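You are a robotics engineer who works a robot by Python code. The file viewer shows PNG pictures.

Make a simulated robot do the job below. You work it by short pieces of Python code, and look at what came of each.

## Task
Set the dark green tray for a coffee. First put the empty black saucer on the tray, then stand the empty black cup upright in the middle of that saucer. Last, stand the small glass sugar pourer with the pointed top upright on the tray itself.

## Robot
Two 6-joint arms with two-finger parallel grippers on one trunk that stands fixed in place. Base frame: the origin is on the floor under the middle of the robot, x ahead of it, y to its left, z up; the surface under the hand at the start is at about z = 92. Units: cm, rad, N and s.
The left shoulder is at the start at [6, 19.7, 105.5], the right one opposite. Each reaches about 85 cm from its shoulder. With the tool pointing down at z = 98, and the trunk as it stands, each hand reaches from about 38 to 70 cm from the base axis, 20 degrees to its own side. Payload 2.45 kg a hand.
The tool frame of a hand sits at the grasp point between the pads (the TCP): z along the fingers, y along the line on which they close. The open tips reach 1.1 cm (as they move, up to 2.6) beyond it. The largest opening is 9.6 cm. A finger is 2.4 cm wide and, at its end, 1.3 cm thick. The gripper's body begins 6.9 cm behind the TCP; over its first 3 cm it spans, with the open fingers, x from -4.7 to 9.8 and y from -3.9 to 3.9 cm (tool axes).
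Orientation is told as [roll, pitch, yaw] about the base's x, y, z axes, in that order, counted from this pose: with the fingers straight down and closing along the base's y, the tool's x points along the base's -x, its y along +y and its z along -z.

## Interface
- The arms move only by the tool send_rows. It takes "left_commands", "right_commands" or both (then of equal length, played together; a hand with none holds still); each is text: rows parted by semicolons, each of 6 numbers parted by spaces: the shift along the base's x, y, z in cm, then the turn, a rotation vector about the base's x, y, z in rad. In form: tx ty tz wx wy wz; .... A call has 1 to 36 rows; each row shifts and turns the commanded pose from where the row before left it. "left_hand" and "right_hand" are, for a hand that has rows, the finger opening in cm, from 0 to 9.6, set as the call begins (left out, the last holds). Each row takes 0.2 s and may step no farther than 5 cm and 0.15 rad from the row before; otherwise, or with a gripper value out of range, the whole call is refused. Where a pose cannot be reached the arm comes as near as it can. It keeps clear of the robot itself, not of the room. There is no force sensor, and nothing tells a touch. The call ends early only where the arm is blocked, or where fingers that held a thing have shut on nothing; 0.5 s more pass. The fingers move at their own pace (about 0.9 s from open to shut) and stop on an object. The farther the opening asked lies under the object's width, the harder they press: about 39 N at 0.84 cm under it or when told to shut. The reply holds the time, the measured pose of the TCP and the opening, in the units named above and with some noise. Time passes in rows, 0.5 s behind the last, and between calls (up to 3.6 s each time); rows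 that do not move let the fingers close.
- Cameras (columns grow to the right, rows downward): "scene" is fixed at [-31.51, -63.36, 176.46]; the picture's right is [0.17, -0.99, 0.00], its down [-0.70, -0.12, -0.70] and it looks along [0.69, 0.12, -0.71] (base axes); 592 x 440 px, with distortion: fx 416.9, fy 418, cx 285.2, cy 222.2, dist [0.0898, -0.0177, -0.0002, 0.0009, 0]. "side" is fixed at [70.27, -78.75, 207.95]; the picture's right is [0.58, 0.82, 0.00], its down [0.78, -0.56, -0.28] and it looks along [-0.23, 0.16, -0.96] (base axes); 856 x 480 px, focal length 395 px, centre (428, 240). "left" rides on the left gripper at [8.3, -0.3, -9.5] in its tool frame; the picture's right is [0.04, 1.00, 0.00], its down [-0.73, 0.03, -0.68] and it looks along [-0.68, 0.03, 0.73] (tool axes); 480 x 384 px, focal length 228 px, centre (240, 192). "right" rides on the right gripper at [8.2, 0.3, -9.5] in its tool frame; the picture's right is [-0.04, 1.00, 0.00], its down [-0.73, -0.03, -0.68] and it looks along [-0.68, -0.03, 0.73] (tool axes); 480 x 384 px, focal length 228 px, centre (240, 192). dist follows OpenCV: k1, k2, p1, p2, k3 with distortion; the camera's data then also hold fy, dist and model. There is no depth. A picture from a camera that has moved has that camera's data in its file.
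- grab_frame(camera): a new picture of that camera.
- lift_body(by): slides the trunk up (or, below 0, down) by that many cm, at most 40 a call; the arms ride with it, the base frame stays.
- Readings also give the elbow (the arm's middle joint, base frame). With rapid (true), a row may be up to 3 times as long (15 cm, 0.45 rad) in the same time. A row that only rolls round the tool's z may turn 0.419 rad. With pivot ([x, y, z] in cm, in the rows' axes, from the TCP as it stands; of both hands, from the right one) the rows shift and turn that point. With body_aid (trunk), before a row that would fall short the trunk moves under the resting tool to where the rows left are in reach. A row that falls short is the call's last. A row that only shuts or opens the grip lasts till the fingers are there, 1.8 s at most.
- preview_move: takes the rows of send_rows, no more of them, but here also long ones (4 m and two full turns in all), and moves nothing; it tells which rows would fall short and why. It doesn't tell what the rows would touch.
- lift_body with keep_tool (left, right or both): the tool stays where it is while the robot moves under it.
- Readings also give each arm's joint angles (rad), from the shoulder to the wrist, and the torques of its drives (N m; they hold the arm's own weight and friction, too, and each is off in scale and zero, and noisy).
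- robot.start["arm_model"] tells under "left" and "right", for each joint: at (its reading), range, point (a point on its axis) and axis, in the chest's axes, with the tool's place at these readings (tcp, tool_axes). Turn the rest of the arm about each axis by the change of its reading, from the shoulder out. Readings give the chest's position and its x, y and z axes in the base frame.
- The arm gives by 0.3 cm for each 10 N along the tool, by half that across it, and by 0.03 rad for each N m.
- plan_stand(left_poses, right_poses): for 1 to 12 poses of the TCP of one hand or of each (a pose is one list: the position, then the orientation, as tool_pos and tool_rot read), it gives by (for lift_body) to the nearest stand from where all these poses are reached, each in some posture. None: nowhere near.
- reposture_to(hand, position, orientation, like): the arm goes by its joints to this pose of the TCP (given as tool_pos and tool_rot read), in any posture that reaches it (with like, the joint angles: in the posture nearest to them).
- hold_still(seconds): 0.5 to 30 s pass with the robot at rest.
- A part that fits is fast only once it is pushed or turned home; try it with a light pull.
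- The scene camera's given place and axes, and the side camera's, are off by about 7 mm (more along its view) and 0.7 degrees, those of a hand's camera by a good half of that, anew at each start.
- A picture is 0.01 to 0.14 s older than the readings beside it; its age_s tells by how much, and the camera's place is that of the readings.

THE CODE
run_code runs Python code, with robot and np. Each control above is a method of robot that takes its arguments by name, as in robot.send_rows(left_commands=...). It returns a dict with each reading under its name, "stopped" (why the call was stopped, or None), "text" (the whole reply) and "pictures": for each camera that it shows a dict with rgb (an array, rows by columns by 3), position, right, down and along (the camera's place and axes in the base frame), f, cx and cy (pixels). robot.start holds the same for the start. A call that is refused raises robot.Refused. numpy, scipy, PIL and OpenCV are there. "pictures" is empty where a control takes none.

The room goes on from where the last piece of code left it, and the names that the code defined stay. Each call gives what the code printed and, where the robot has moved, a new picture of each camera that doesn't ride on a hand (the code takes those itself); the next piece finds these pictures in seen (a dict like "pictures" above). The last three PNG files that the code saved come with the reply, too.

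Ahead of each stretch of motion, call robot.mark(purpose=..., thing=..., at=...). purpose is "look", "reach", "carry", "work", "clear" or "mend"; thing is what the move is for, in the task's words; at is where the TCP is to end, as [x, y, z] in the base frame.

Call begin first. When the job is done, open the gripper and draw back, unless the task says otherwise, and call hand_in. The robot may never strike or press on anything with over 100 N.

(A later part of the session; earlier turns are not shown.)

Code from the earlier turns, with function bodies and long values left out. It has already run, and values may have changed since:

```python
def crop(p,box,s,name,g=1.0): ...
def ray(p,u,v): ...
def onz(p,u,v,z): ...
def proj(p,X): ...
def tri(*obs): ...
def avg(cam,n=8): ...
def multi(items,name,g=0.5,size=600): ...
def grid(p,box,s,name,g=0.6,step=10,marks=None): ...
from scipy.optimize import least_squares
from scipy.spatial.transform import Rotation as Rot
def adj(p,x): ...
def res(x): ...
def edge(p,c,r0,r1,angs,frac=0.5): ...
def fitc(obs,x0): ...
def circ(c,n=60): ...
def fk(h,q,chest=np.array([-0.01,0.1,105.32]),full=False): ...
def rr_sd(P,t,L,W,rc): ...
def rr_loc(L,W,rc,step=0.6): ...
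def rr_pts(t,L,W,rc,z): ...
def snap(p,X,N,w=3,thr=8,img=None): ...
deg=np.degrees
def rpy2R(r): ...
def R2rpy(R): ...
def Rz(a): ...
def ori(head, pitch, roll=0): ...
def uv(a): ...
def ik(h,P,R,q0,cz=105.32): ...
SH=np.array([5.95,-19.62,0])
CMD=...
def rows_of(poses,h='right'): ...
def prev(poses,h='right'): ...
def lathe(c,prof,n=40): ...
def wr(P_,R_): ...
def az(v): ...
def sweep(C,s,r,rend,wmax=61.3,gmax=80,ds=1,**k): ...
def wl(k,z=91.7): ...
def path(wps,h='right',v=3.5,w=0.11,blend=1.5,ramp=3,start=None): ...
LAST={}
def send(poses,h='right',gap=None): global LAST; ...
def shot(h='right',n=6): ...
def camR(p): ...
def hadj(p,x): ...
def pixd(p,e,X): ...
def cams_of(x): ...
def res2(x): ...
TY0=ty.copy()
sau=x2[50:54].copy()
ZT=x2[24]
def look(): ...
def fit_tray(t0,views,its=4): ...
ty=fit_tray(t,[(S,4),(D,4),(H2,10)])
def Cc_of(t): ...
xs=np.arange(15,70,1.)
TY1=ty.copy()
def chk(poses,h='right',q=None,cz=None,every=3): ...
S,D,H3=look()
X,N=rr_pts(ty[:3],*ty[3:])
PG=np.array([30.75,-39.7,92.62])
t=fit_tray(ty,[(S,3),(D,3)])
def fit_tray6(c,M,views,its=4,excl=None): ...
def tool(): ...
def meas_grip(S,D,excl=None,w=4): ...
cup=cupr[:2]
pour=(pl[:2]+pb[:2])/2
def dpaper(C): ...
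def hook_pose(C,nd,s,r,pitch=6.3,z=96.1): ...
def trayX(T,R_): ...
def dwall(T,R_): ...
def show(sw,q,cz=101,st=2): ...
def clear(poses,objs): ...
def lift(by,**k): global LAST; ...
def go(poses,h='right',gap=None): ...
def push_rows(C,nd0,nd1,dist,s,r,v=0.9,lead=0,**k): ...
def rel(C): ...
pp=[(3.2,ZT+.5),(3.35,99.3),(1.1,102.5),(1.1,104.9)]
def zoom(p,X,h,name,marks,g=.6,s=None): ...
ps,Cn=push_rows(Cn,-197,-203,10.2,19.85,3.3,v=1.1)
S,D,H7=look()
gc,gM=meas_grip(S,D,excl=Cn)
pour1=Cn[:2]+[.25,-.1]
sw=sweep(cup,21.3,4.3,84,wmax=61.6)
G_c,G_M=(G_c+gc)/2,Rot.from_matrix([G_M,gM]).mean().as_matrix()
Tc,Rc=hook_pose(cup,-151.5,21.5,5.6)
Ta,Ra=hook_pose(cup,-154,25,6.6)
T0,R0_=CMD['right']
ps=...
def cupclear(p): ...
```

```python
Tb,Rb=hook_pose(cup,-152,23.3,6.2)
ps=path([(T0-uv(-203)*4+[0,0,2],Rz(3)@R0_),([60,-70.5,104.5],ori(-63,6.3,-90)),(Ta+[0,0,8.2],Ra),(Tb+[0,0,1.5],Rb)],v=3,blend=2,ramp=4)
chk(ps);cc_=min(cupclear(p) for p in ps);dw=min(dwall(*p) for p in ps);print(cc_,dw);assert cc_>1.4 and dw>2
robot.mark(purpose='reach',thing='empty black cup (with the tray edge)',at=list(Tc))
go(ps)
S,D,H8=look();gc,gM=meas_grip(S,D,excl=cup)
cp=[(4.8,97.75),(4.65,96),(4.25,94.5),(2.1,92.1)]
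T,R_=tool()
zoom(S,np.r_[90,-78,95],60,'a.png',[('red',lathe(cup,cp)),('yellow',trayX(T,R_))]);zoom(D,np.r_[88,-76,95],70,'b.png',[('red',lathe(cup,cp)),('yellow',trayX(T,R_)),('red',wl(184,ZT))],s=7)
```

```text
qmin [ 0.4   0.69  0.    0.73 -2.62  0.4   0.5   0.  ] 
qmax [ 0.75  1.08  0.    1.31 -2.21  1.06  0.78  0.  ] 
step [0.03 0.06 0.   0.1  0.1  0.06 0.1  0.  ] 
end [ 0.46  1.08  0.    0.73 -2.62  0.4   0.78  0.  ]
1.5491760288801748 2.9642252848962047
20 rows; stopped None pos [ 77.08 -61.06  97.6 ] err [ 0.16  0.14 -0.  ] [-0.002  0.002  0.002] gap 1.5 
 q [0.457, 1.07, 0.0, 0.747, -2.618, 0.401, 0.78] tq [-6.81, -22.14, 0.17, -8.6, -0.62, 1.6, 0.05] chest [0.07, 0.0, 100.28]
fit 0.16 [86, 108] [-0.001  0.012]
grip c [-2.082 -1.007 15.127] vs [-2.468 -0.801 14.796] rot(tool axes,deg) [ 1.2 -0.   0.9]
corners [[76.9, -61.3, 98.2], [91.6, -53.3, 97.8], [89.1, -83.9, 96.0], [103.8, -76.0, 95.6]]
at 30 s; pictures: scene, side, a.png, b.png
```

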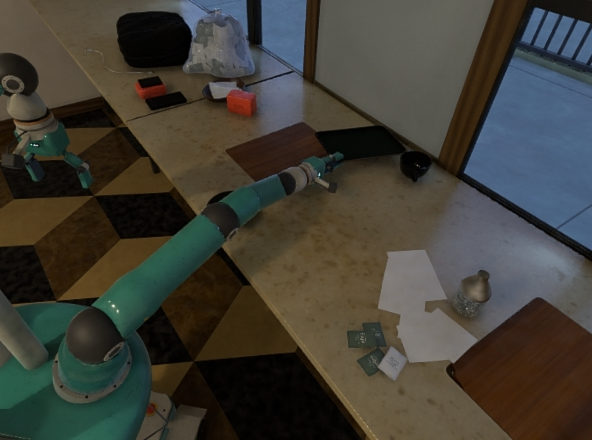

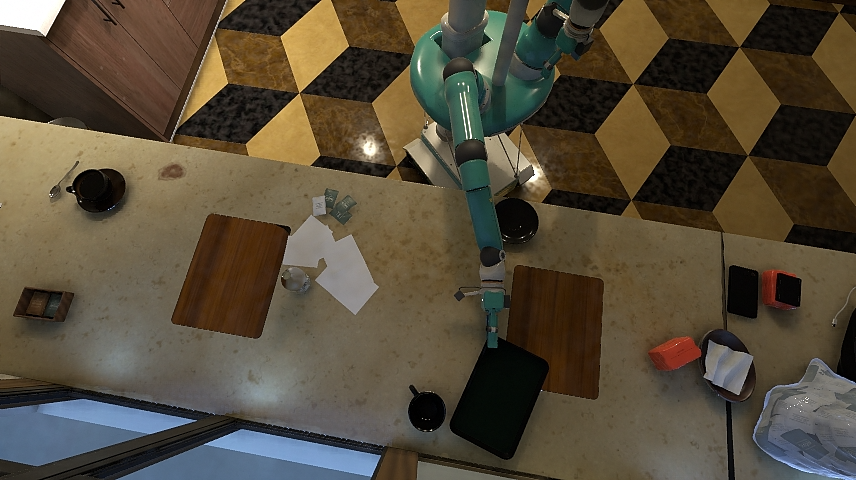

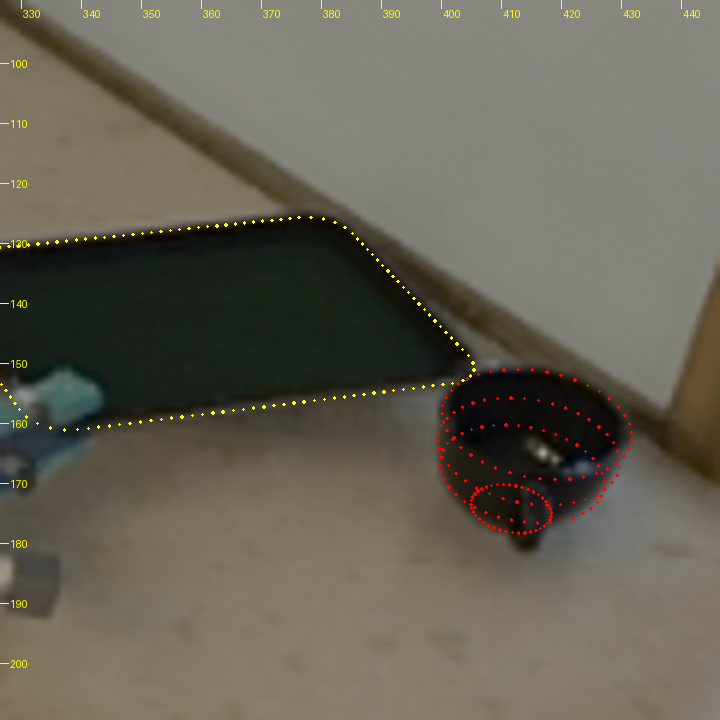

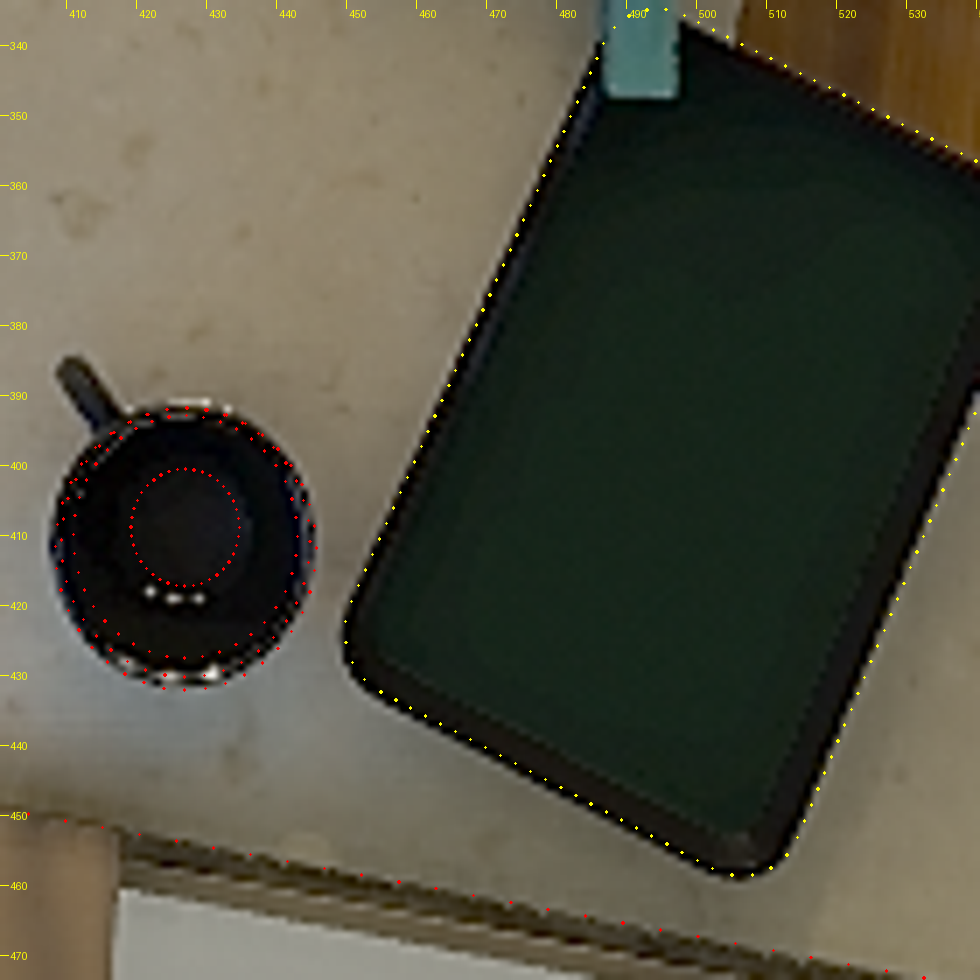

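```python
G_c,G_M=gc,gM
pp_,Cn=push_rows(cup,-152,-165.5,10,21.4,4.25,v=0.9,lead=1.0,pitch=6.0)
pa=path([hook_pose(cup,-152,21.4,5.25,pitch=6.0)],v=1.0,ramp=1)
ps=pa+pp_;chk(ps);dw=[dwall(*p) for p in ps];print(np.round(dw,1),Cn,max(np.linalg.norm((wr(*p)-SH)[:2]) for p in ps))
assert min(dw)>0.85 and max(np.linalg.norm((wr(*p)-SH)[:2]) for p in ps)<61.8
robot.mark(purpose='work',thing='empty black cup (draw it into reach with the tray edge)',at=[65,-69,96.1])
go(ps)
S,D,H9=look();gc,gM=meas_grip(S,D,excl=Cn)
T,R_=tool()
zoom(S,np.r_[Cn[:2],95],30,'a.png',[('red',lathe(Cn,cp)),('yellow',trayX(T,R_))]);zoom(D,np.r_[Cn[:2],95],40,'b.png',[('red',lathe(Cn,cp)),('yellow',trayX(T,R_))])
```

```text
qmin [ 0.47  1.08  0.    0.6  -2.7   0.34  0.63  0.  ] 
qmax [ 0.51  1.16  0.    0.76 -2.4   0.59  0.87  0.  ] 
step [0.01 0.03 0.   0.05 0.04 0.02 0.04 0.  ] 
end [ 0.5   1.08  0.    0.76 -2.4   0.59  0.63  0.  ]
[2.3 1.9 1.4 1.6 1.7 1.6 1.5 1.4 1.4 1.3 1.3 1.3 1.3 1.4 1.4 1.5 1.5] [ 72.96  -89.963   0.   ] 61.29226388251501
17 rows; stopped None pos [ 72.21 -66.24  96.1 ] err [0.02 0.04 0.  ] [-0.006 -0.001  0.004] gap 1.5 
 q [0.494, 1.072, 0.0, 0.784, -2.417, 0.599, 0.648] tq [-6.42, -21.72, 0.28, -8.71, -0.72, 1.62, 0.02] chest [0.08, 0.0, 100.29]
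fit 0.09 [89, 99] [-0.004  0.009]
grip c [-2.397 -1.032 15.087] vs [-2.468 -0.801 14.796] rot(tool axes,deg) [ 1.5 -0.5  1.1]
corners [[72.1, -66.3, 96.6], [88.2, -61.9, 96.4], [78.9, -91.1, 94.8], [95.0, -86.7, 94.6]]
at 33 s; pictures: scene, side, a.png, b.png
```

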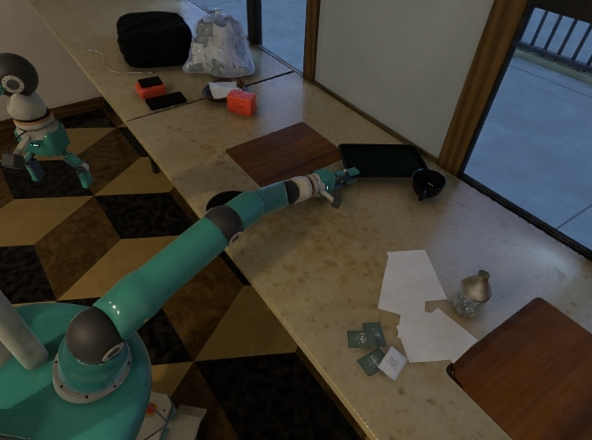

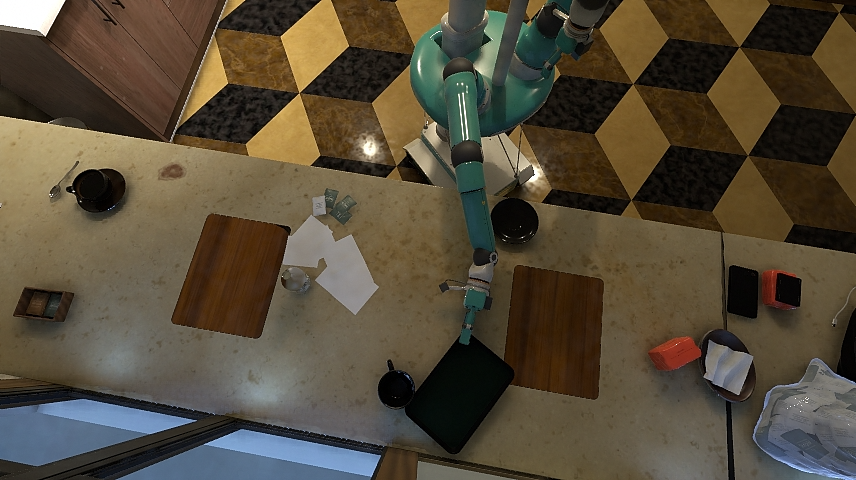

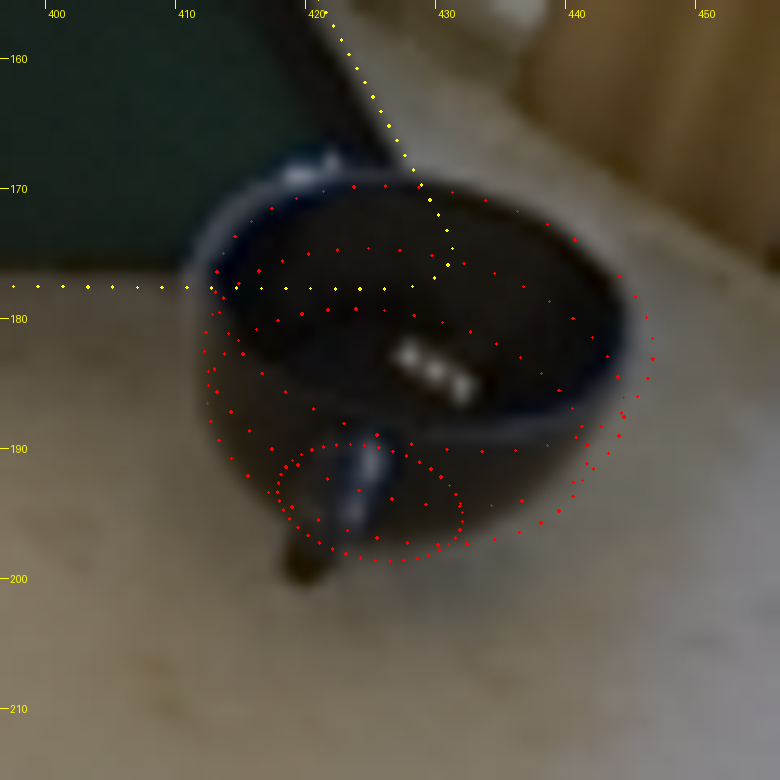

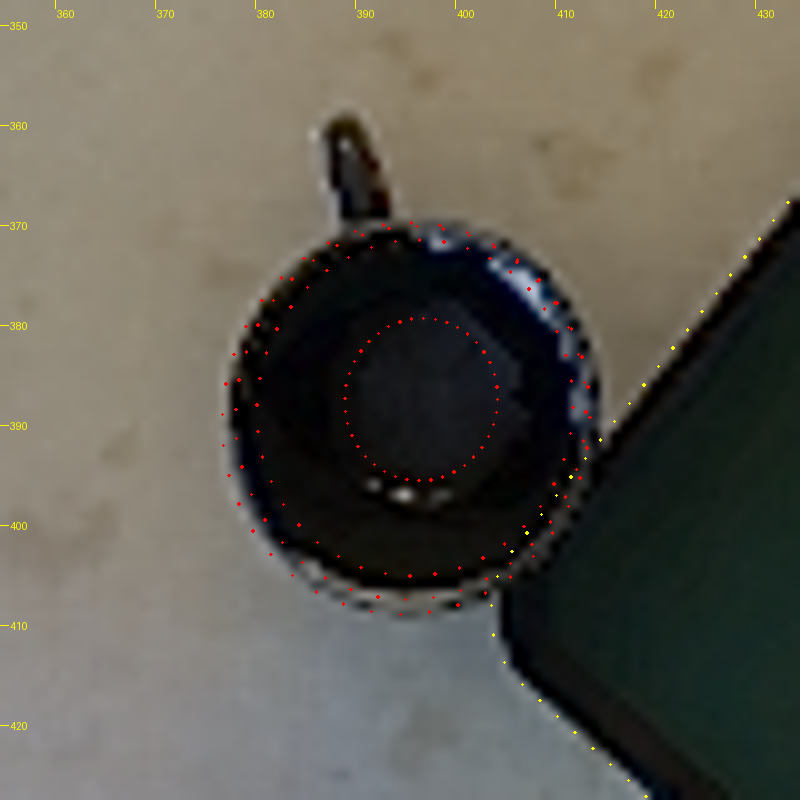

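```python
pa,C1=push_rows(Cn,-165.5,-180,8,21.4,4.25,v=1.1,pitch=6.0)
def push_curve(C,knots,s,r,v=1.1,**k):
    ds,nds=np.array(knots).T;n=int(np.ceil(ds[-1]/v))+1;sp=np.ones(n);sp[0]=sp[-1]=.5;d=np.cumsum(sp)/sp.sum()*ds[-1]
    C=np.r_[C[:2],0.];out=[];last=0
    for di in d:
        C=C+uv(np.interp((di+last)/2,ds,nds))*(di-last);last=di;out.append(hook_pose(C,np.interp(di,ds,nds),s,r,**k))
    return out,C
ps,C2=push_curve(Cn,[(0,-165.5),(8,-180),(20.3,-197)],21.4,4.25,pitch=6.0)
chk(ps);dw=[dwall(*p) for p in ps];wm=max(np.linalg.norm((wr(*p)-SH)[:2]) for p in ps);print(np.round(dw,1),C2,wm,dpaper(C2));clear(ps,dict(pour=(pour1,3.3)))
assert min(dw)>1.2 and wm<61.8 and dpaper(C2)>2.7
go(ps);Cn=C2
S,D,H9=look();gc,gM=meas_grip(S,D,excl=Cn)
T,R_=tool()
zoom(S,np.r_[Cn[:2],95],30,'a.png',[('red',lathe(Cn,cp)),('yellow',trayX(T,R_))]);zoom(D,np.r_[Cn[:2],95],40,'b.png',[('red',lathe(Cn,cp)),('yellow',trayX(T,R_))])
```

```text
qmin [ 0.44  1.09  0.    0.4  -2.37  0.6   0.21  0.  ] 
qmax [ 0.49  1.27  0.    0.75 -1.91  1.05  0.61  0.  ] 
step [0.01 0.03 0.   0.07 0.05 0.03 0.06 0.  ] 
end [ 0.44  1.27  0.    0.4  -1.91  1.05  0.21  0.  ]
[1.5 1.6 1.6 1.7 1.9 2.1 2.3 2.6 3.  3.5 4.  4.5 5.  5.6 6.2 6.8 7.4 8.1 8.8 9.2] [ 52.924 -89.158   0.   ] 62.14877041103147 3.1924148201837075
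pour 21.05; wall 1.54 zmin 92.81
Traceback (most recent call last):
  File "code29", line 11, in <module>
    assert min(dw)>1.2 and wm<61.8 and dpaper(C2)>2.7
           ^^^^^^^^^^^^^^^^^^^^^^^^^^^^^^^^^^^^^^^^^^
AssertionError
at 33 s; pictures: none, as the robot has not moved
```

```python
ps,C2=push_curve(Cn,[(0,-165.5),(8,-179),(20.3,-195.2)],21.4,4.25,pitch=6.0)
chk(ps);dw=[dwall(*p) for p in ps];wm=max(np.linalg.norm((wr(*p)-SH)[:2]) for p in ps);print(C2,wm,dpaper(C2))
assert min(dw)>1.2 and wm<61.8 and dpaper(C2)>2.7
go(ps);Cn=C2
S,D,H9=look();gc,gM=meas_grip(S,D,excl=Cn)
T,R_=tool()
zoom(S,np.r_[Cn[:2],95],30,'a.png',[('red',lathe(Cn,cp)),('yellow',trayX(T,R_))]);zoom(D,np.r_[Cn[:2],95],40,'b.png',[('red',lathe(Cn,cp)),('yellow',trayX(T,R_))])
```

```text
qmin [ 0.45  1.09  0.    0.58 -2.37  0.6   0.37  0.  ] 
qmax [ 0.49  1.18  0.    0.76 -2.    1.06  0.61  0.  ] 
step [0.   0.02 0.   0.03 0.04 0.03 0.04 0.  ] 
end [ 0.45  1.15  0.    0.66 -2.    1.06  0.37  0.  ]
[ 52.886 -89.524   0.   ] 61.39999808238 3.245099040905671
20 rows; stopped None pos [ 64.1  -68.52  96.41] err [0.15 0.05 0.31] [ 0.003 -0.004  0.004] gap 1.5 
 q [0.445, 1.126, 0.0, 0.691, -2.005, 1.068, 0.384] tq [-6.44, -22.03, 0.11, -7.8, -1.7, 0.98, 0.05] chest [0.08, 0.0, 100.28]
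fit 0.19 [101, 101] [-0.006  0.004]
grip c [-2.34  -0.932 14.856] vs [-2.468 -0.801 14.796] rot(tool axes,deg) [ 1.6 -0.5  0.7]
corners [[63.9, -68.3, 96.9], [80.1, -72.5, 96.6], [57.5, -93.2, 94.9], [73.7, -97.4, 94.7]]
at 38 s; pictures: scene, side, a.png, b.png
```

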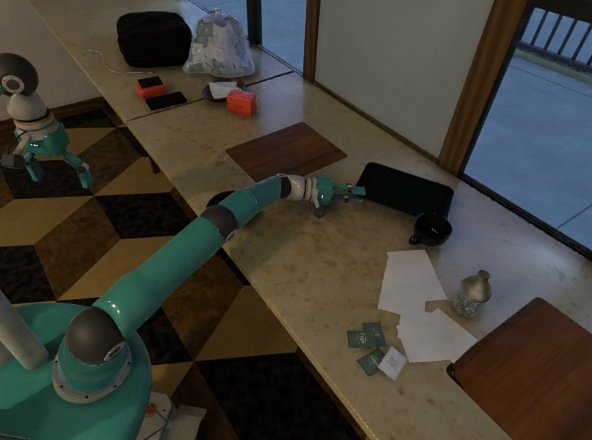

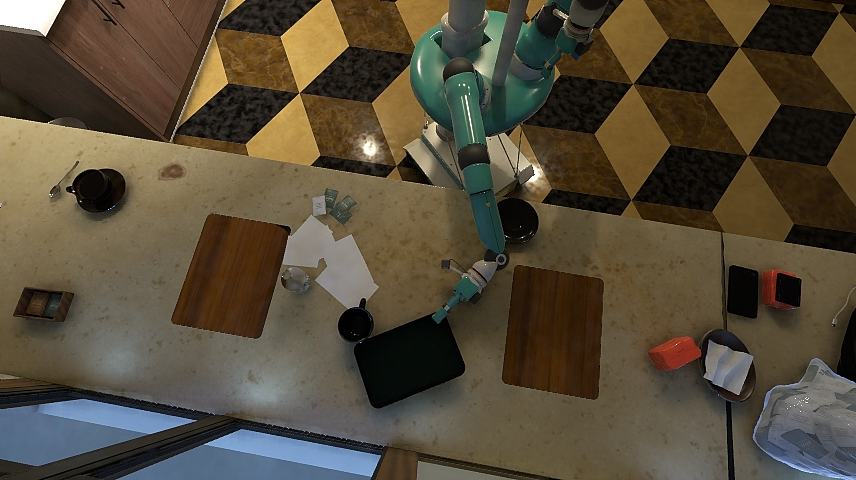

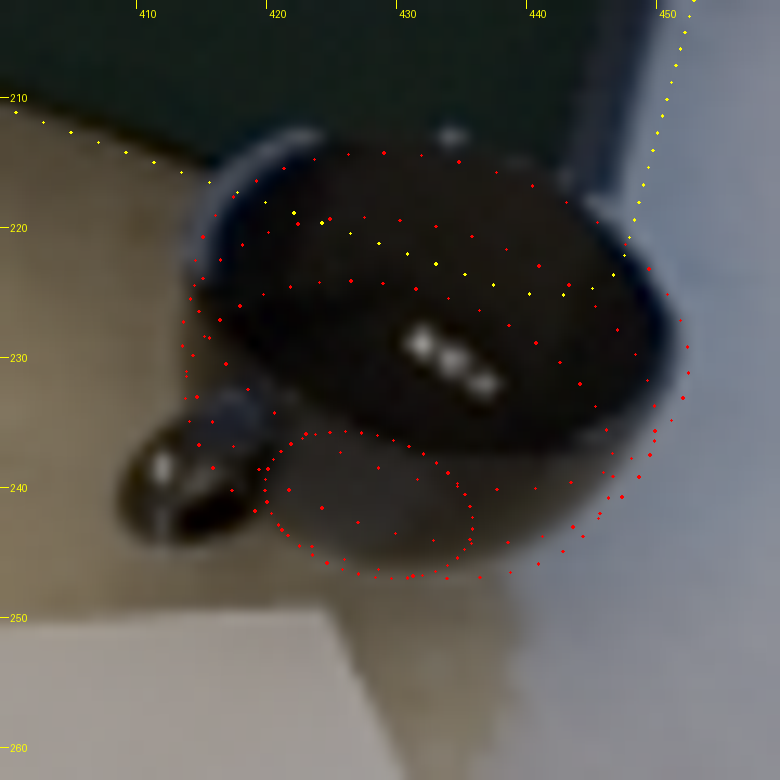

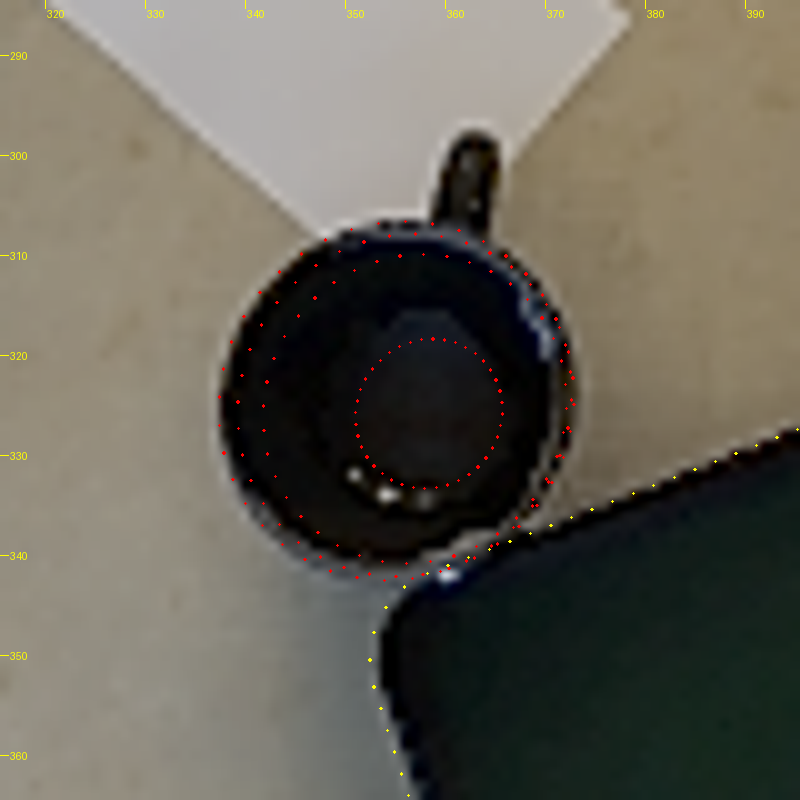

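```python
cup=Cn[:2]+[.08,.08];G_c,G_M=gc,gM
T0,R0_=CMD['right'];W0=wr(T0,R0_)
R1_=ori(az(R0_[:,2])+5,3,-90);T1=W0+22.16*R1_[:,2]+[-.4,.6,0]
ps=path([(T1,R1_)],v=1.2,w=.04,ramp=2);print([round(cupclear(p),1) for p in ps],dwall(*ps[-1]));assert cupclear(ps[-1])>1.5
PR=PG+[0.35,-0.35,0.03];RR=ori(-90.5,0.9,-90)@Rz(-0.8)
robot.mark(purpose='carry',thing='dark green tray (back to its place)',at=list(PR))
go(ps);lift(5)
ps=path([([58,-61,103.5],ori(-78,1,-90)),(PR+[3,-3,8],RR),(PR+[0,0,5.5],RR),(PR+[0,0,1.0],RR)],v=3.2,blend=1.5,ramp=4)
chk(ps);cc_=min(cupclear(p) for p in ps);print(cc_);clear(ps,dict(pour=(pour1,3.3)));print(np.round([p[0] for p in ps[-7:]],1));assert cc_>1.5
go(ps)
S,D,H10=look();gc,gM=meas_grip(S,D)
grid(H10,(140,0,340,300),3,'a.png',g=.6,step=40,marks=[('blue',np.c_[xs,xs-76.2,xs*0+ZT])])
grid(H3,(225,262,265,302),20,'b.png',g=.6,marks=[('red',lathe(sau,[(7.4,94.05)],60)),('yellow',lathe(sau,[(6.4,93.2)],60)),('cyan',lathe(sau,[(5.4,92.7)],60))])
```

```text
[np.float64(0.6), np.float64(1.4), np.float64(2.5), np.float64(3.0)] 7.707548230404948
4 rows; stopped None pos [ 65.42 -67.53  97.43] err [-0.04  0.15  0.17] [-0.    -0.002  0.001] gap 1.5 
 q [0.438, 1.087, 0.0, 0.78, -2.122, 1.042, 0.473] tq [-6.71, -21.84, 0.15, -7.45, -1.71, 1.09, 0.05] chest [0.08, 0.0, 100.28]
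None [65.39, -67.71, 102.32] [-1.519, 0.002, 0.248] [0.11, -0.06, 105.29] [0.44, 1.087, 0.0, 0.782, -2.124, 1.042, 0.469]
qmin [ 0.05  0.63  0.    0.83 -2.21  1.06  0.5   0.  ] 
qmax [ 0.44  1.07  0.    2.5  -1.55  1.91  1.82  0.  ] 
step [0.04 0.08 0.   0.19 0.09 0.09 0.13 0.  ] 
end [ 0.09  0.93  0.    2.46 -1.57  1.91  1.82  0.  ]
3.372824062942516
pour 16.32; wall 8.5 zmin 92.58
[[ 37.7 -45.7 101.1]
 [ 35.3 -43.9 100.7]
 [ 33.1 -42.   99.8]
 [ 31.5 -40.5  98. ]
 [ 31.1 -40.1  95.9]
 [ 31.1 -40.1  94.4]
 [ 31.1 -40.1  93.6]]
19 rows; stopped None pos [ 31.34 -39.86  93.66] err [0.24 0.19 0.01] [ 0.    -0.003  0.003] gap 1.5 
 q [0.08, 0.923, 0.0, 2.461, -1.562, 1.913, 1.819] tq [-4.09, -11.52, 0.1, 0.0, 0.42, 2.16, 0.03] chest [0.14, 0.06, 105.25]
fit 0.16 [119, 121] [-0.001 -0.018]
grip c [-2.504 -1.18  14.763] vs [-2.468 -0.801 14.796] rot(tool axes,deg) [ 1.5 -0.5  1.1]
corners [[31.4, -39.5, 94.4], [46.6, -46.3, 94.6], [20.9, -63.0, 94.6], [36.2, -69.8, 94.8]]
at 46 s; pictures: scene, side, a.png, b.png
```

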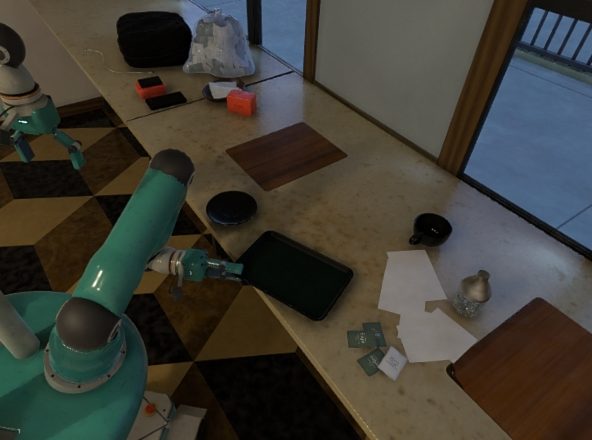

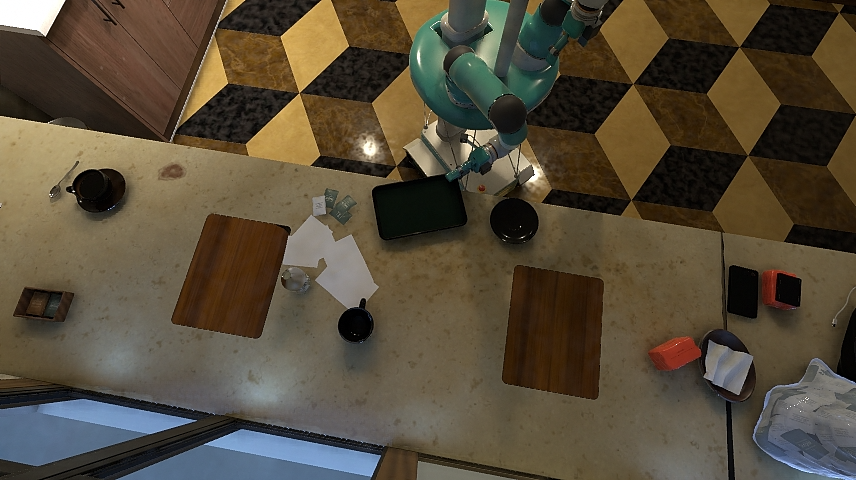

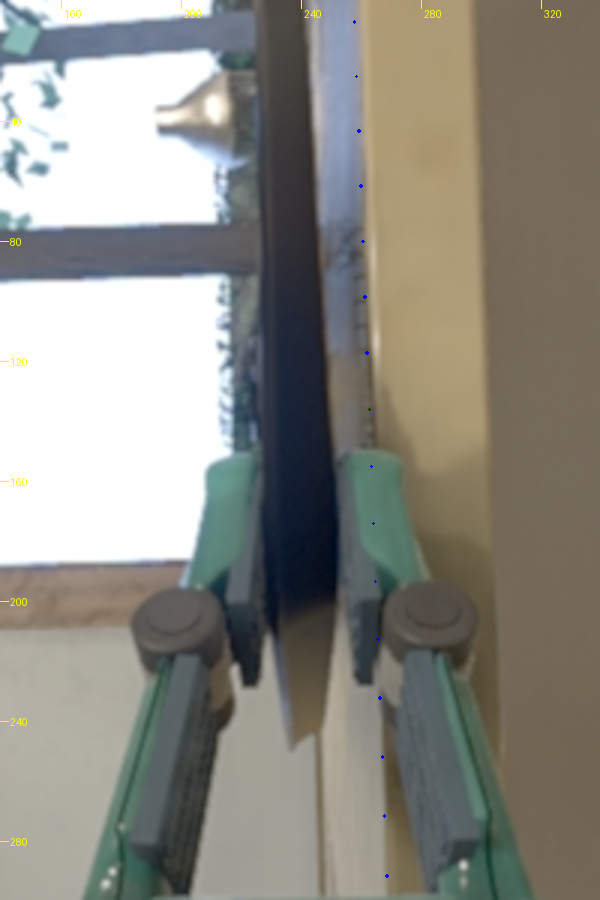

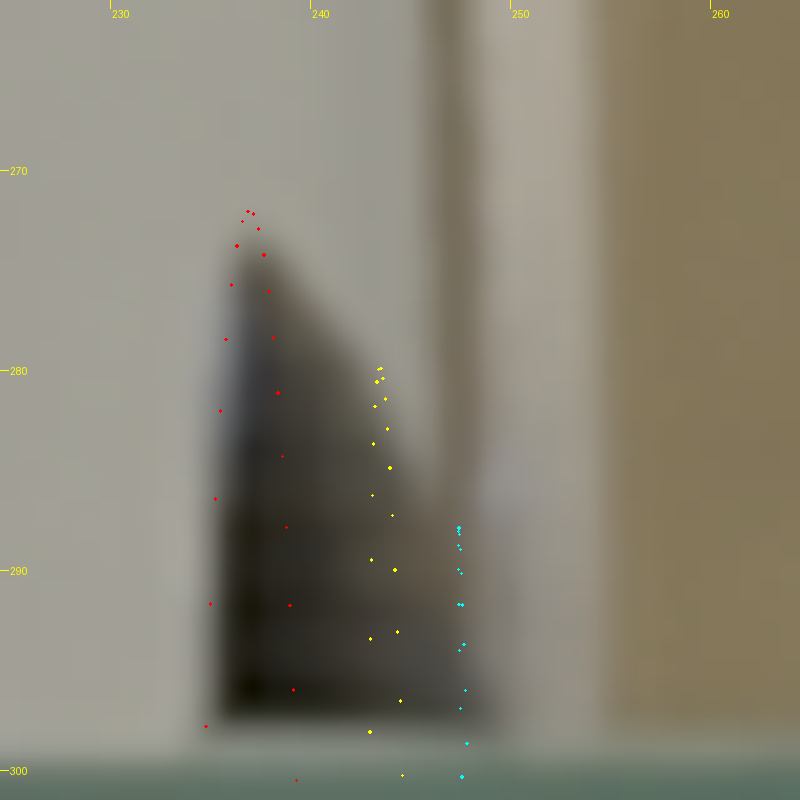

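```python
RR=ori(-90.5,1.2,-90)@Rz(-0.8);PD=PR+[0,0,-0.03]
go(path([(PD,RR)],v=.6,ramp=1))
robot.mark(purpose='clear',thing='dark green tray',at=list(PD+[-3.8,.8,2.6]))
send([(PD,RR)],gap=3.0)
A_=PD+[-3.85,.85,0];B_=A_+[0,0,2.6];C_=B_+[3.85,-2.7,0]
go(path([(A_,RR),(B_,RR)],v=1.6,blend=.3,ramp=2))
S,D,H11=look();t=TY1.copy();t[:2]+=[.6,-.3];ty=fit_tray(t,[(S,3),(D,3)]);print(Cc_of(ty))
assert np.linalg.norm(Cc_of(ty)[:2]-[32.1,-41.55])<0.6
robot.mark(purpose='work',thing='dark green tray (push it back onto the counter)',at=list(C_))
go(path([(C_,RR)],v=1.0,ramp=2))
S,D,H11=look();t=TY0.copy();t[:2]+=[.5,-.5];ty=fit_tray(t,[(S,5),(D,5)]);print(TY0[:2],deg(TY0[2]))
X,N=rr_pts(TY0[:3],*TY0[3:])
grid(D,(350,160,550,260),6,'b.png',g=.5,step=20,marks=[('red',X)])
```

```text
2 rows; stopped None pos [ 31.3  -39.96  92.73] err [0.2  0.09 0.11] [-0.006 -0.004  0.004] gap 1.5 
 q [0.096, 0.958, 0.0, 2.449, -1.569, 1.918, 1.845] tq [-3.44, -11.73, 0.17, 0.66, 0.44, 1.68, -0.04] chest [0.15, 0.07, 105.25]
1 rows; stopped None pos [ 31.2  -39.92  92.78] err [0.1  0.13 0.16] [ 0.004 -0.004  0.006] gap 2.97 
 q [0.091, 0.951, 0.0, 2.45, -1.567, 1.908, 1.838] tq [-3.79, -11.23, 0.2, 0.03, 0.4, 1.59, 0.05] chest [0.14, 0.07, 105.25]
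Traceback (most recent call last):
  File "code32", line 7, in <module>
    go(path([(A_,RR),(B_,RR)],v=1.6,blend=.3,ramp=2))
    ~~^^^^^^^^^^^^^^^^^^^^^^^^^^^^^^^^^^^^^^^^^^^^^^^
  File "code24", line 5, in go
    t=prev(poses,h);assert t.startswith('every row is in reach'),t
                           ~~~~~~~~~~~~^^^^^^^^^^^^^^^^^^^^^^^^^
AssertionError: right hand would fall short: row 4, 5 (row 4: joint 3 at its end (1 is at the shoulder); short by 0.6 cm and 0.0 rad; the last pose is in reach with the trunk moved by 5.0 cm; with body_aid the robot looks for a place from which the rows are in reach)
at 47 s; pictures: scene, side
```

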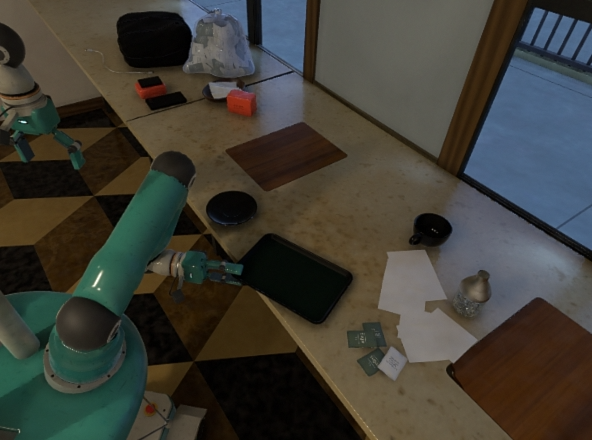

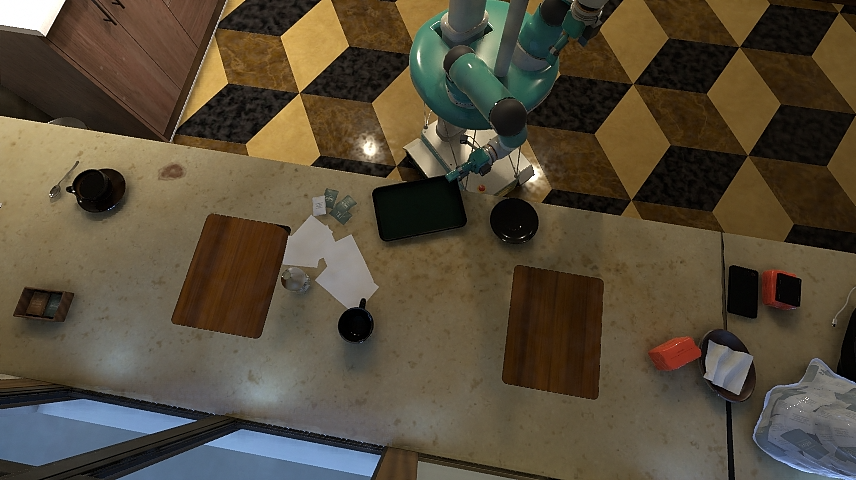

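```python
ps=path([(A_,RR)],v=1.6,ramp=2);chk(ps);go(ps);lift(2.6)
S,D,H11=look();t=TY1.copy();t[:2]+=[.6,-.3];ty=fit_tray(t,[(S,3),(D,3)]);print(Cc_of(ty))
assert np.linalg.norm(Cc_of(ty)[:2]-[32.1,-41.55])<0.6
robot.mark(purpose='work',thing='dark green tray (push it back onto the counter)',at=list(C_))
go(path([(C_,RR)],v=1.0,ramp=2))
S,D,H11=look();t=TY0.copy();t[:2]+=[.5,-.5];ty=fit_tray(t,[(S,5),(D,5)]);print(TY0[:2],deg(TY0[2]))
X,N=rr_pts(TY0[:3],*TY0[3:])
grid(D,(350,160,550,260),6,'b.png',g=.5,step=20,marks=[('red',X)])
grid(H11,(180,130,320,260),7,'a.png',g=.6,step=20)
```

```text
qmin [ 0.08  0.97  0.    2.46 -1.56  1.9   1.87  0.  ] 
qmax [ 0.1   1.    0.    2.56 -1.5   1.91  2.01  0.  ] 
step [0.01 0.02 0.   0.04 0.03 0.01 0.06 0.  ] 
end [ 0.08  1.    0.    2.56 -1.5   1.9   2.01  0.  ]
4 rows; stopped None pos [ 27.47 -39.2   92.7 ] err [0.22 0.   0.08] [-0.006 -0.003 -0.001] gap 2.97 
 q [0.075, 1.005, 0.0, 2.56, -1.487, 1.904, 2.012] tq [-3.94, -11.47, 0.13, 1.09, 0.59, 1.35, -0.04] chest [0.13, 0.08, 105.25]
None [27.53, -39.04, 95.35] [-1.556, 0.011, -0.01] [0.11, -0.05, 107.91] [0.075, 1.004, 0.0, 2.559, -1.489, 1.904, 2.011]
tray [ 33.705 -54.683] 65.95 0.2 [129, 137]
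[ 32.163 -41.7     0.   ]
6 rows; stopped None pos [ 31.27 -41.88  95.33] err [0.17 0.02 0.11] [-0.006 -0.003 -0.001] gap 2.97 
 q [0.161, 0.935, 0.0, 2.442, -1.635, 1.932, 1.813] tq [-3.52, -12.07, -0.01, 0.24, 0.18, 1.46, -0.02] chest [0.1, -0.05, 107.91]
tray [ 35.531 -57.157] 58.61 0.18 [131, 138]
[ 34.136 -56.826] 57.47654604676776
at 51 s; pictures: scene, side, b.png, a.png
```

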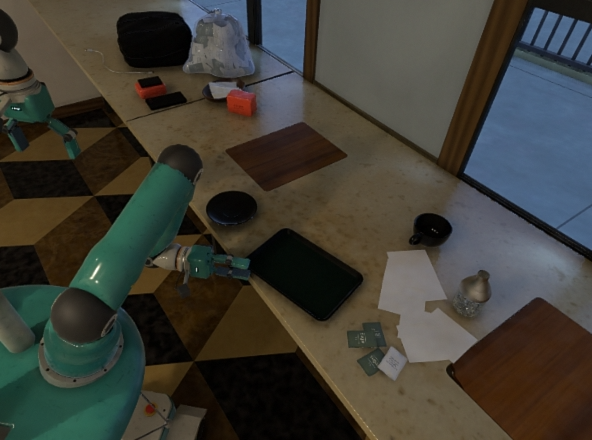

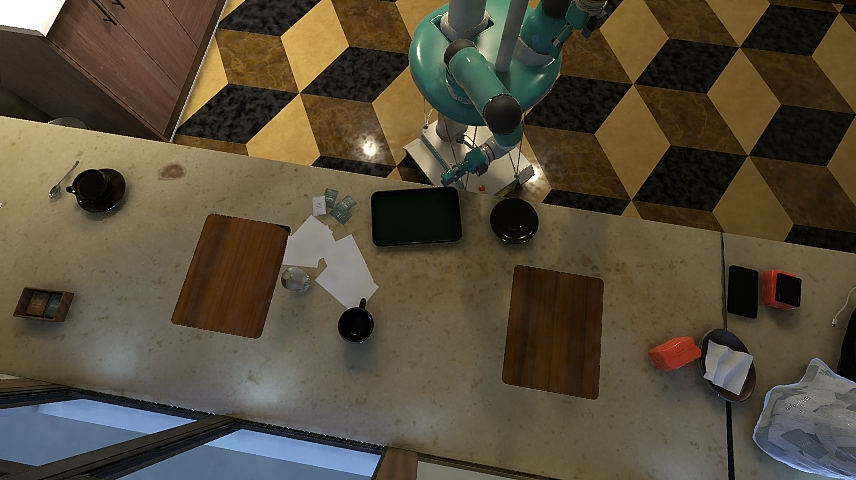

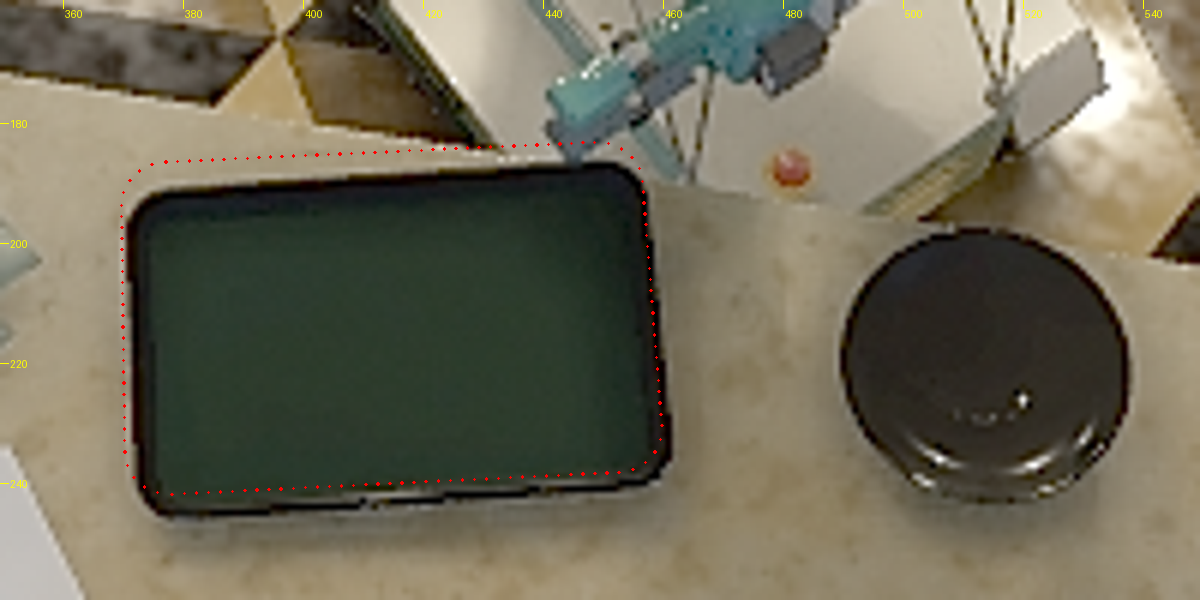

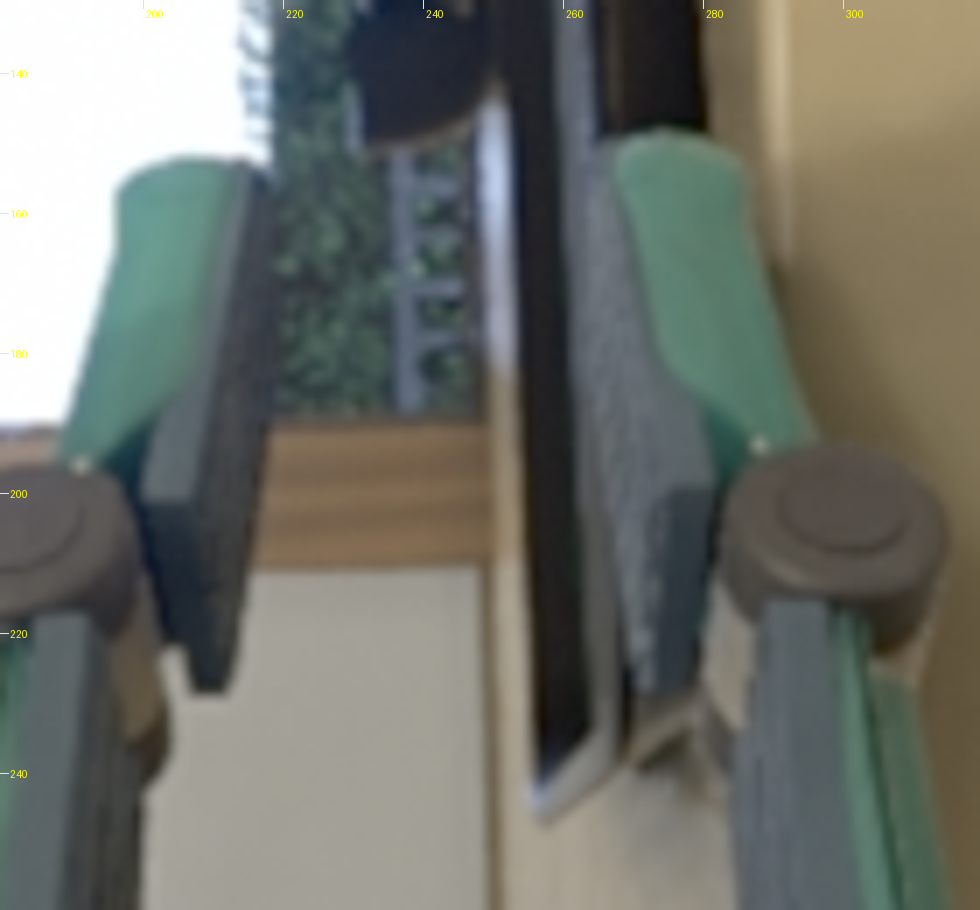

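```python
TY2=ty.copy();ZT=91.9
def sau_pose(c,head,pitch,rt,zt,g):
    R_=ori(head,pitch,-90);up=-R_[:,1]
    tip=np.r_[c[:2],zt]-uv(head)*rt
    return tip+up*g/2-2.52*R_[:,2],R_
Ts,Rs=sau_pose(sau,-55,35,6.25,92.98,2.0);print(Ts)
T0,R0_=CMD['right']
ps=path([(T0+[-.3,3,1.5],R0_),(Ts-5*Rs[:,2],Rs),(Ts-2.4*Rs[:,2],Rs)],v=2.6,w=.11,blend=1.2,ramp=3);chk(ps)
robot.mark(purpose='reach',thing='empty black saucer',at=list(Ts))
go(ps,gap=2.0)
S,D,H12=look()
sp_=[(7.4,94.05),(6.35,93.22)]
grid(H12,(100,0,400,300),4,'a.png',g=.55,step=20,marks=[('red',circ(sau,120))])
Xs=circ(sau,120);Ns=(Xs-sau[:3])/sau[3]
```

```text
[ 49.839 -27.289  95.245]
qmin [-0.33  0.61  0.    2.25 -1.73  1.2   1.09  0.  ] 
qmax [ 0.14  0.93  0.    2.47 -1.53  1.92  1.82  0.  ] 
step [0.09 0.04 0.   0.04 0.06 0.09 0.09 0.  ] 
end [-0.26  0.64  0.    2.25 -1.73  1.2   1.09  0.  ]
13 rows; stopped None pos [ 48.96 -25.67  96.69] err [0.25 0.01 0.07] [-0.001 -0.007  0.002] gap 1.94 
 q [-0.267, 0.635, 0.0, 2.241, -1.735, 1.204, 1.093] tq [-3.74, -11.07, 0.07, -3.57, -0.66, 1.12, 0.05] chest [0.1, -0.05, 107.91]
at 54 s; pictures: scene, side, a.png
```

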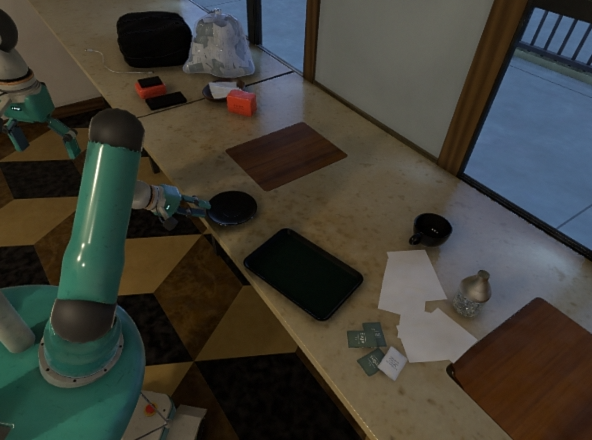

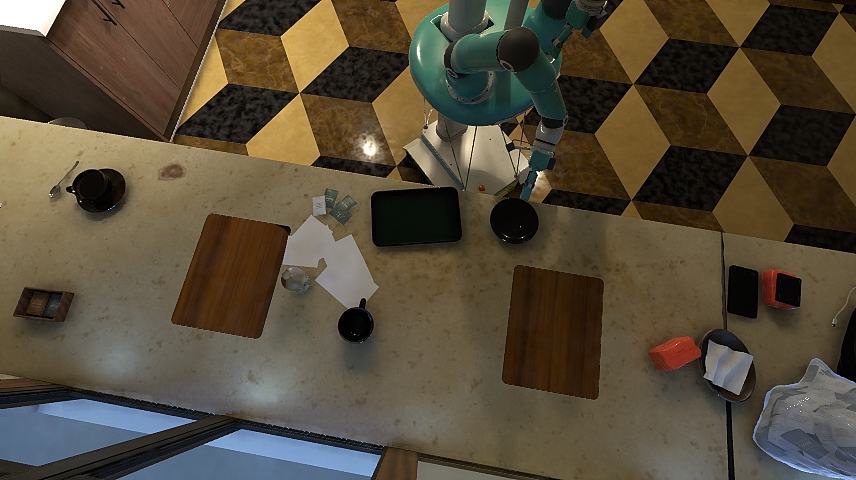

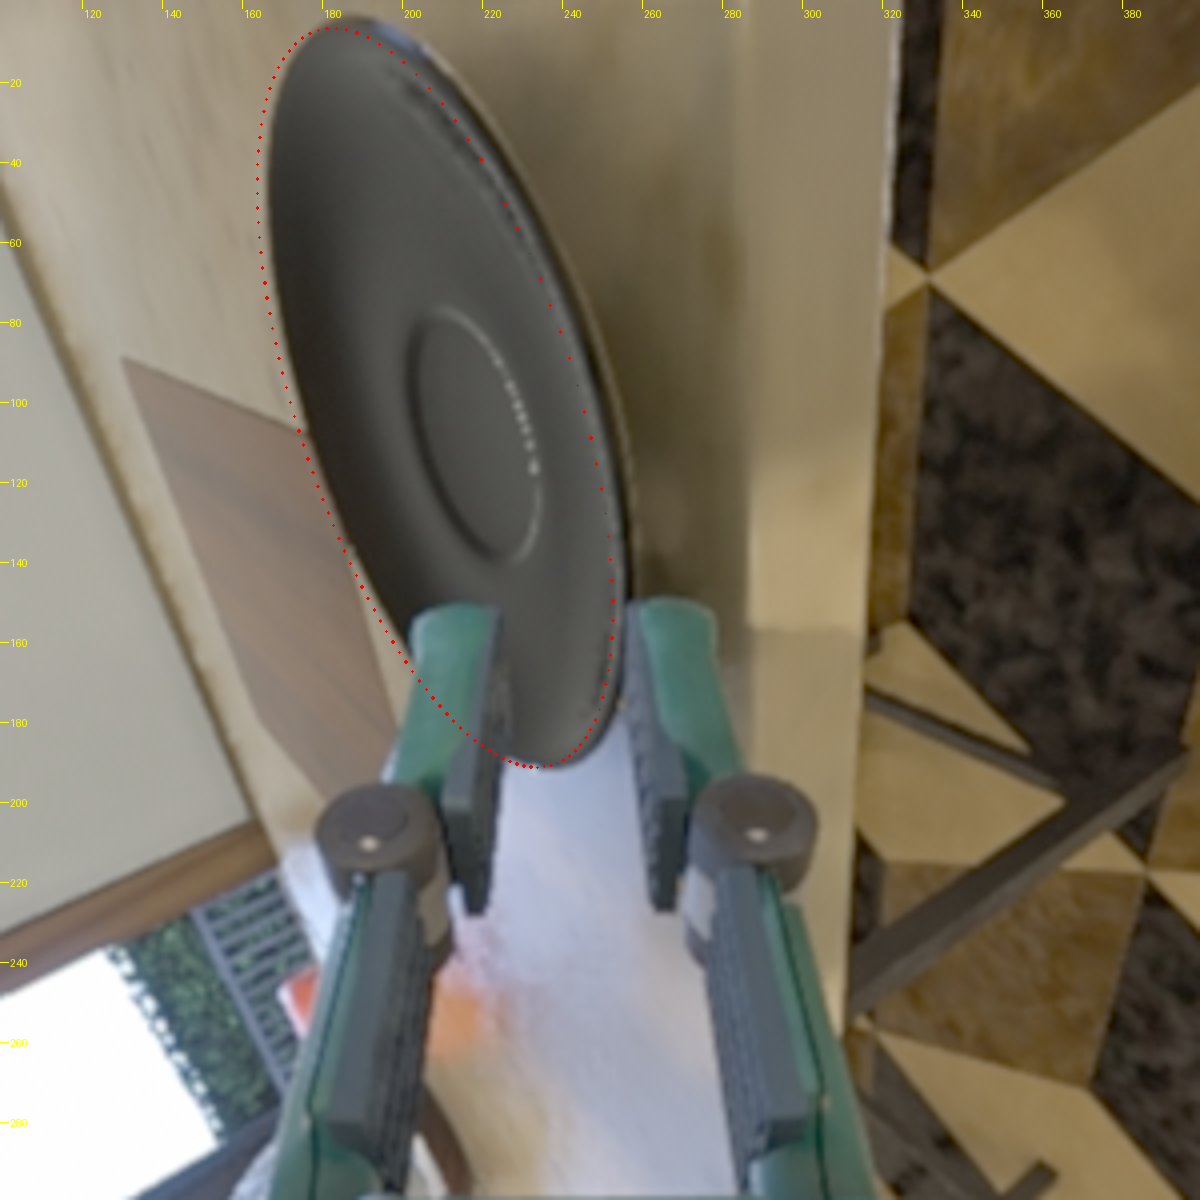

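```python
e12=snap(H12,Xs-[0,0,.2],Ns,7,6);e12=e12[~((e12[:,1]>148)&((e12[:,0]<225)|(e12[:,0]>254)))]
def fit_sau(p,e,c0,rfix=7.4,rt=0.17):
    def r(a):
        X=circ([a[0],a[1],a[2],a[3]-rt],120);d=pixd(p,e,X)
        q=proj(p,X);i=np.linalg.norm(e[:,None]-q,axis=2).argmin(1);dep=(X[i]-p['position'])@p['along']
        return np.r_[d*sg-rt*p['f']/dep,(a[3]-rfix)/.01]
    X=circ(c0,120);sg=-np.sign(pixd(p,proj(p,np.array(c0[:3])),X))[0]
    s=least_squares(r,c0,loss='soft_l1');print(s.x,np.median(abs(s.fun)),len(e));return s.x
s12=fit_sau(H12,e12,sau-[0,0,.2,0])
well=np.array([(408,370),(440,305),(490,348),(522,415),(541,500),(515,563),(455,518),(425,455)])/4+[100,0]
for z in (92.8,92.6,92.4):
    Pw=np.array([onz(H12,u,v,z) for u,v in well]);s=least_squares(lambda a:np.linalg.norm(Pw[:,:2]-a[:2],axis=1)-a[2],[54,-33,2.5]);print(z,s.x)
for z in (92,91.9,91.8,91.7):
    print(z,[round(float(np.subtract(*onz(H12,100+u/4,v/4,z)[:2])),2) for u,v in[(750,550),(740,250)]],[round(float(np.subtract(*onz(H12,100+u/4,v/4,z-3)[:2])),2) for u,v in[(862,700),(882,250)]])
for p,u,v in[(H10,140+365/3,100/3),(H10,140+377/3,400/3),(H3,763/3,850/3),(H11,180+782/7,200/7)]:
    d=ray(p,u,v);o=p['position'];t=(76.2-(o[0]-o[1]))/(d[0]-d[1]);print(o+t*d)
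```

```text
[ 54.028 -33.398  93.861   7.4  ] 0.4559961030677563 87
92.8 [ 53.793 -33.275   2.7  ]
92.6 [ 54.16  -33.478   2.758]
92.4 [ 54.526 -33.682   2.817]
92 [75.93, 76.02] [75.95, 76.09]
91.9 [76.08, 76.17] [76.07, 76.21]
91.8 [76.23, 76.32] [76.18, 76.33]
91.7 [76.38, 76.47] [76.3, 76.44]
[ 25.471 -50.729  91.734]
[ 30.865 -45.335  91.72 ]
[ 41.934 -34.266  92.015]
[ 25.051 -51.149  91.348]
at 54 s; pictures: none, as the robot has not moved
```

```python
T,R_=tool();rim=s12[:3]-uv(-55)*7.23;l=R_.T@(rim-T);print('rim in tool',l)
dy=l[1]+0.17+0.12-0.98
tip=T+R_@[0,0.98+dy,2.52];dz=(tip[2]-92.93)/-R_[2,2];print(dy,dz,'depth',2.52+dz-l[2]+.17)
T0,_=CMD['right'];P1=T0+R_@[l[0]*.7,dy,0.6];P2=T0+R_@[l[0],dy,dz]
tqa=LAST['right_joint torques']
go(path([(P1,Rs),(P2,Rs)],v=.7,blend=.1,ramp=1))
S,D,H13=look()
Xs=circ(s12,120);Ns=(Xs-s12[:3])/s12[3]
grid(H13,(100,0,400,300),4,'a.png',g=.55,step=20,marks=[('red',Xs)])
```

```text
rim in tool [0.3   1.182 3.26 ]
0.49234383181605024 1.9577533912836653 depth 1.3882228928316143
4 rows; stopped None pos [ 49.5  -26.89  95.17] err [0.26 0.04 0.07] [ 0.    -0.006  0.002] gap 1.94 
 q [-0.215, 0.667, 0.0, 2.234, -1.794, 1.197, 1.121] tq [-4.17, -11.71, 0.18, -3.65, -0.6, 1.08, -0.03] chest [0.1, -0.06, 107.91]
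at 55 s; pictures: scene, side, a.png
```

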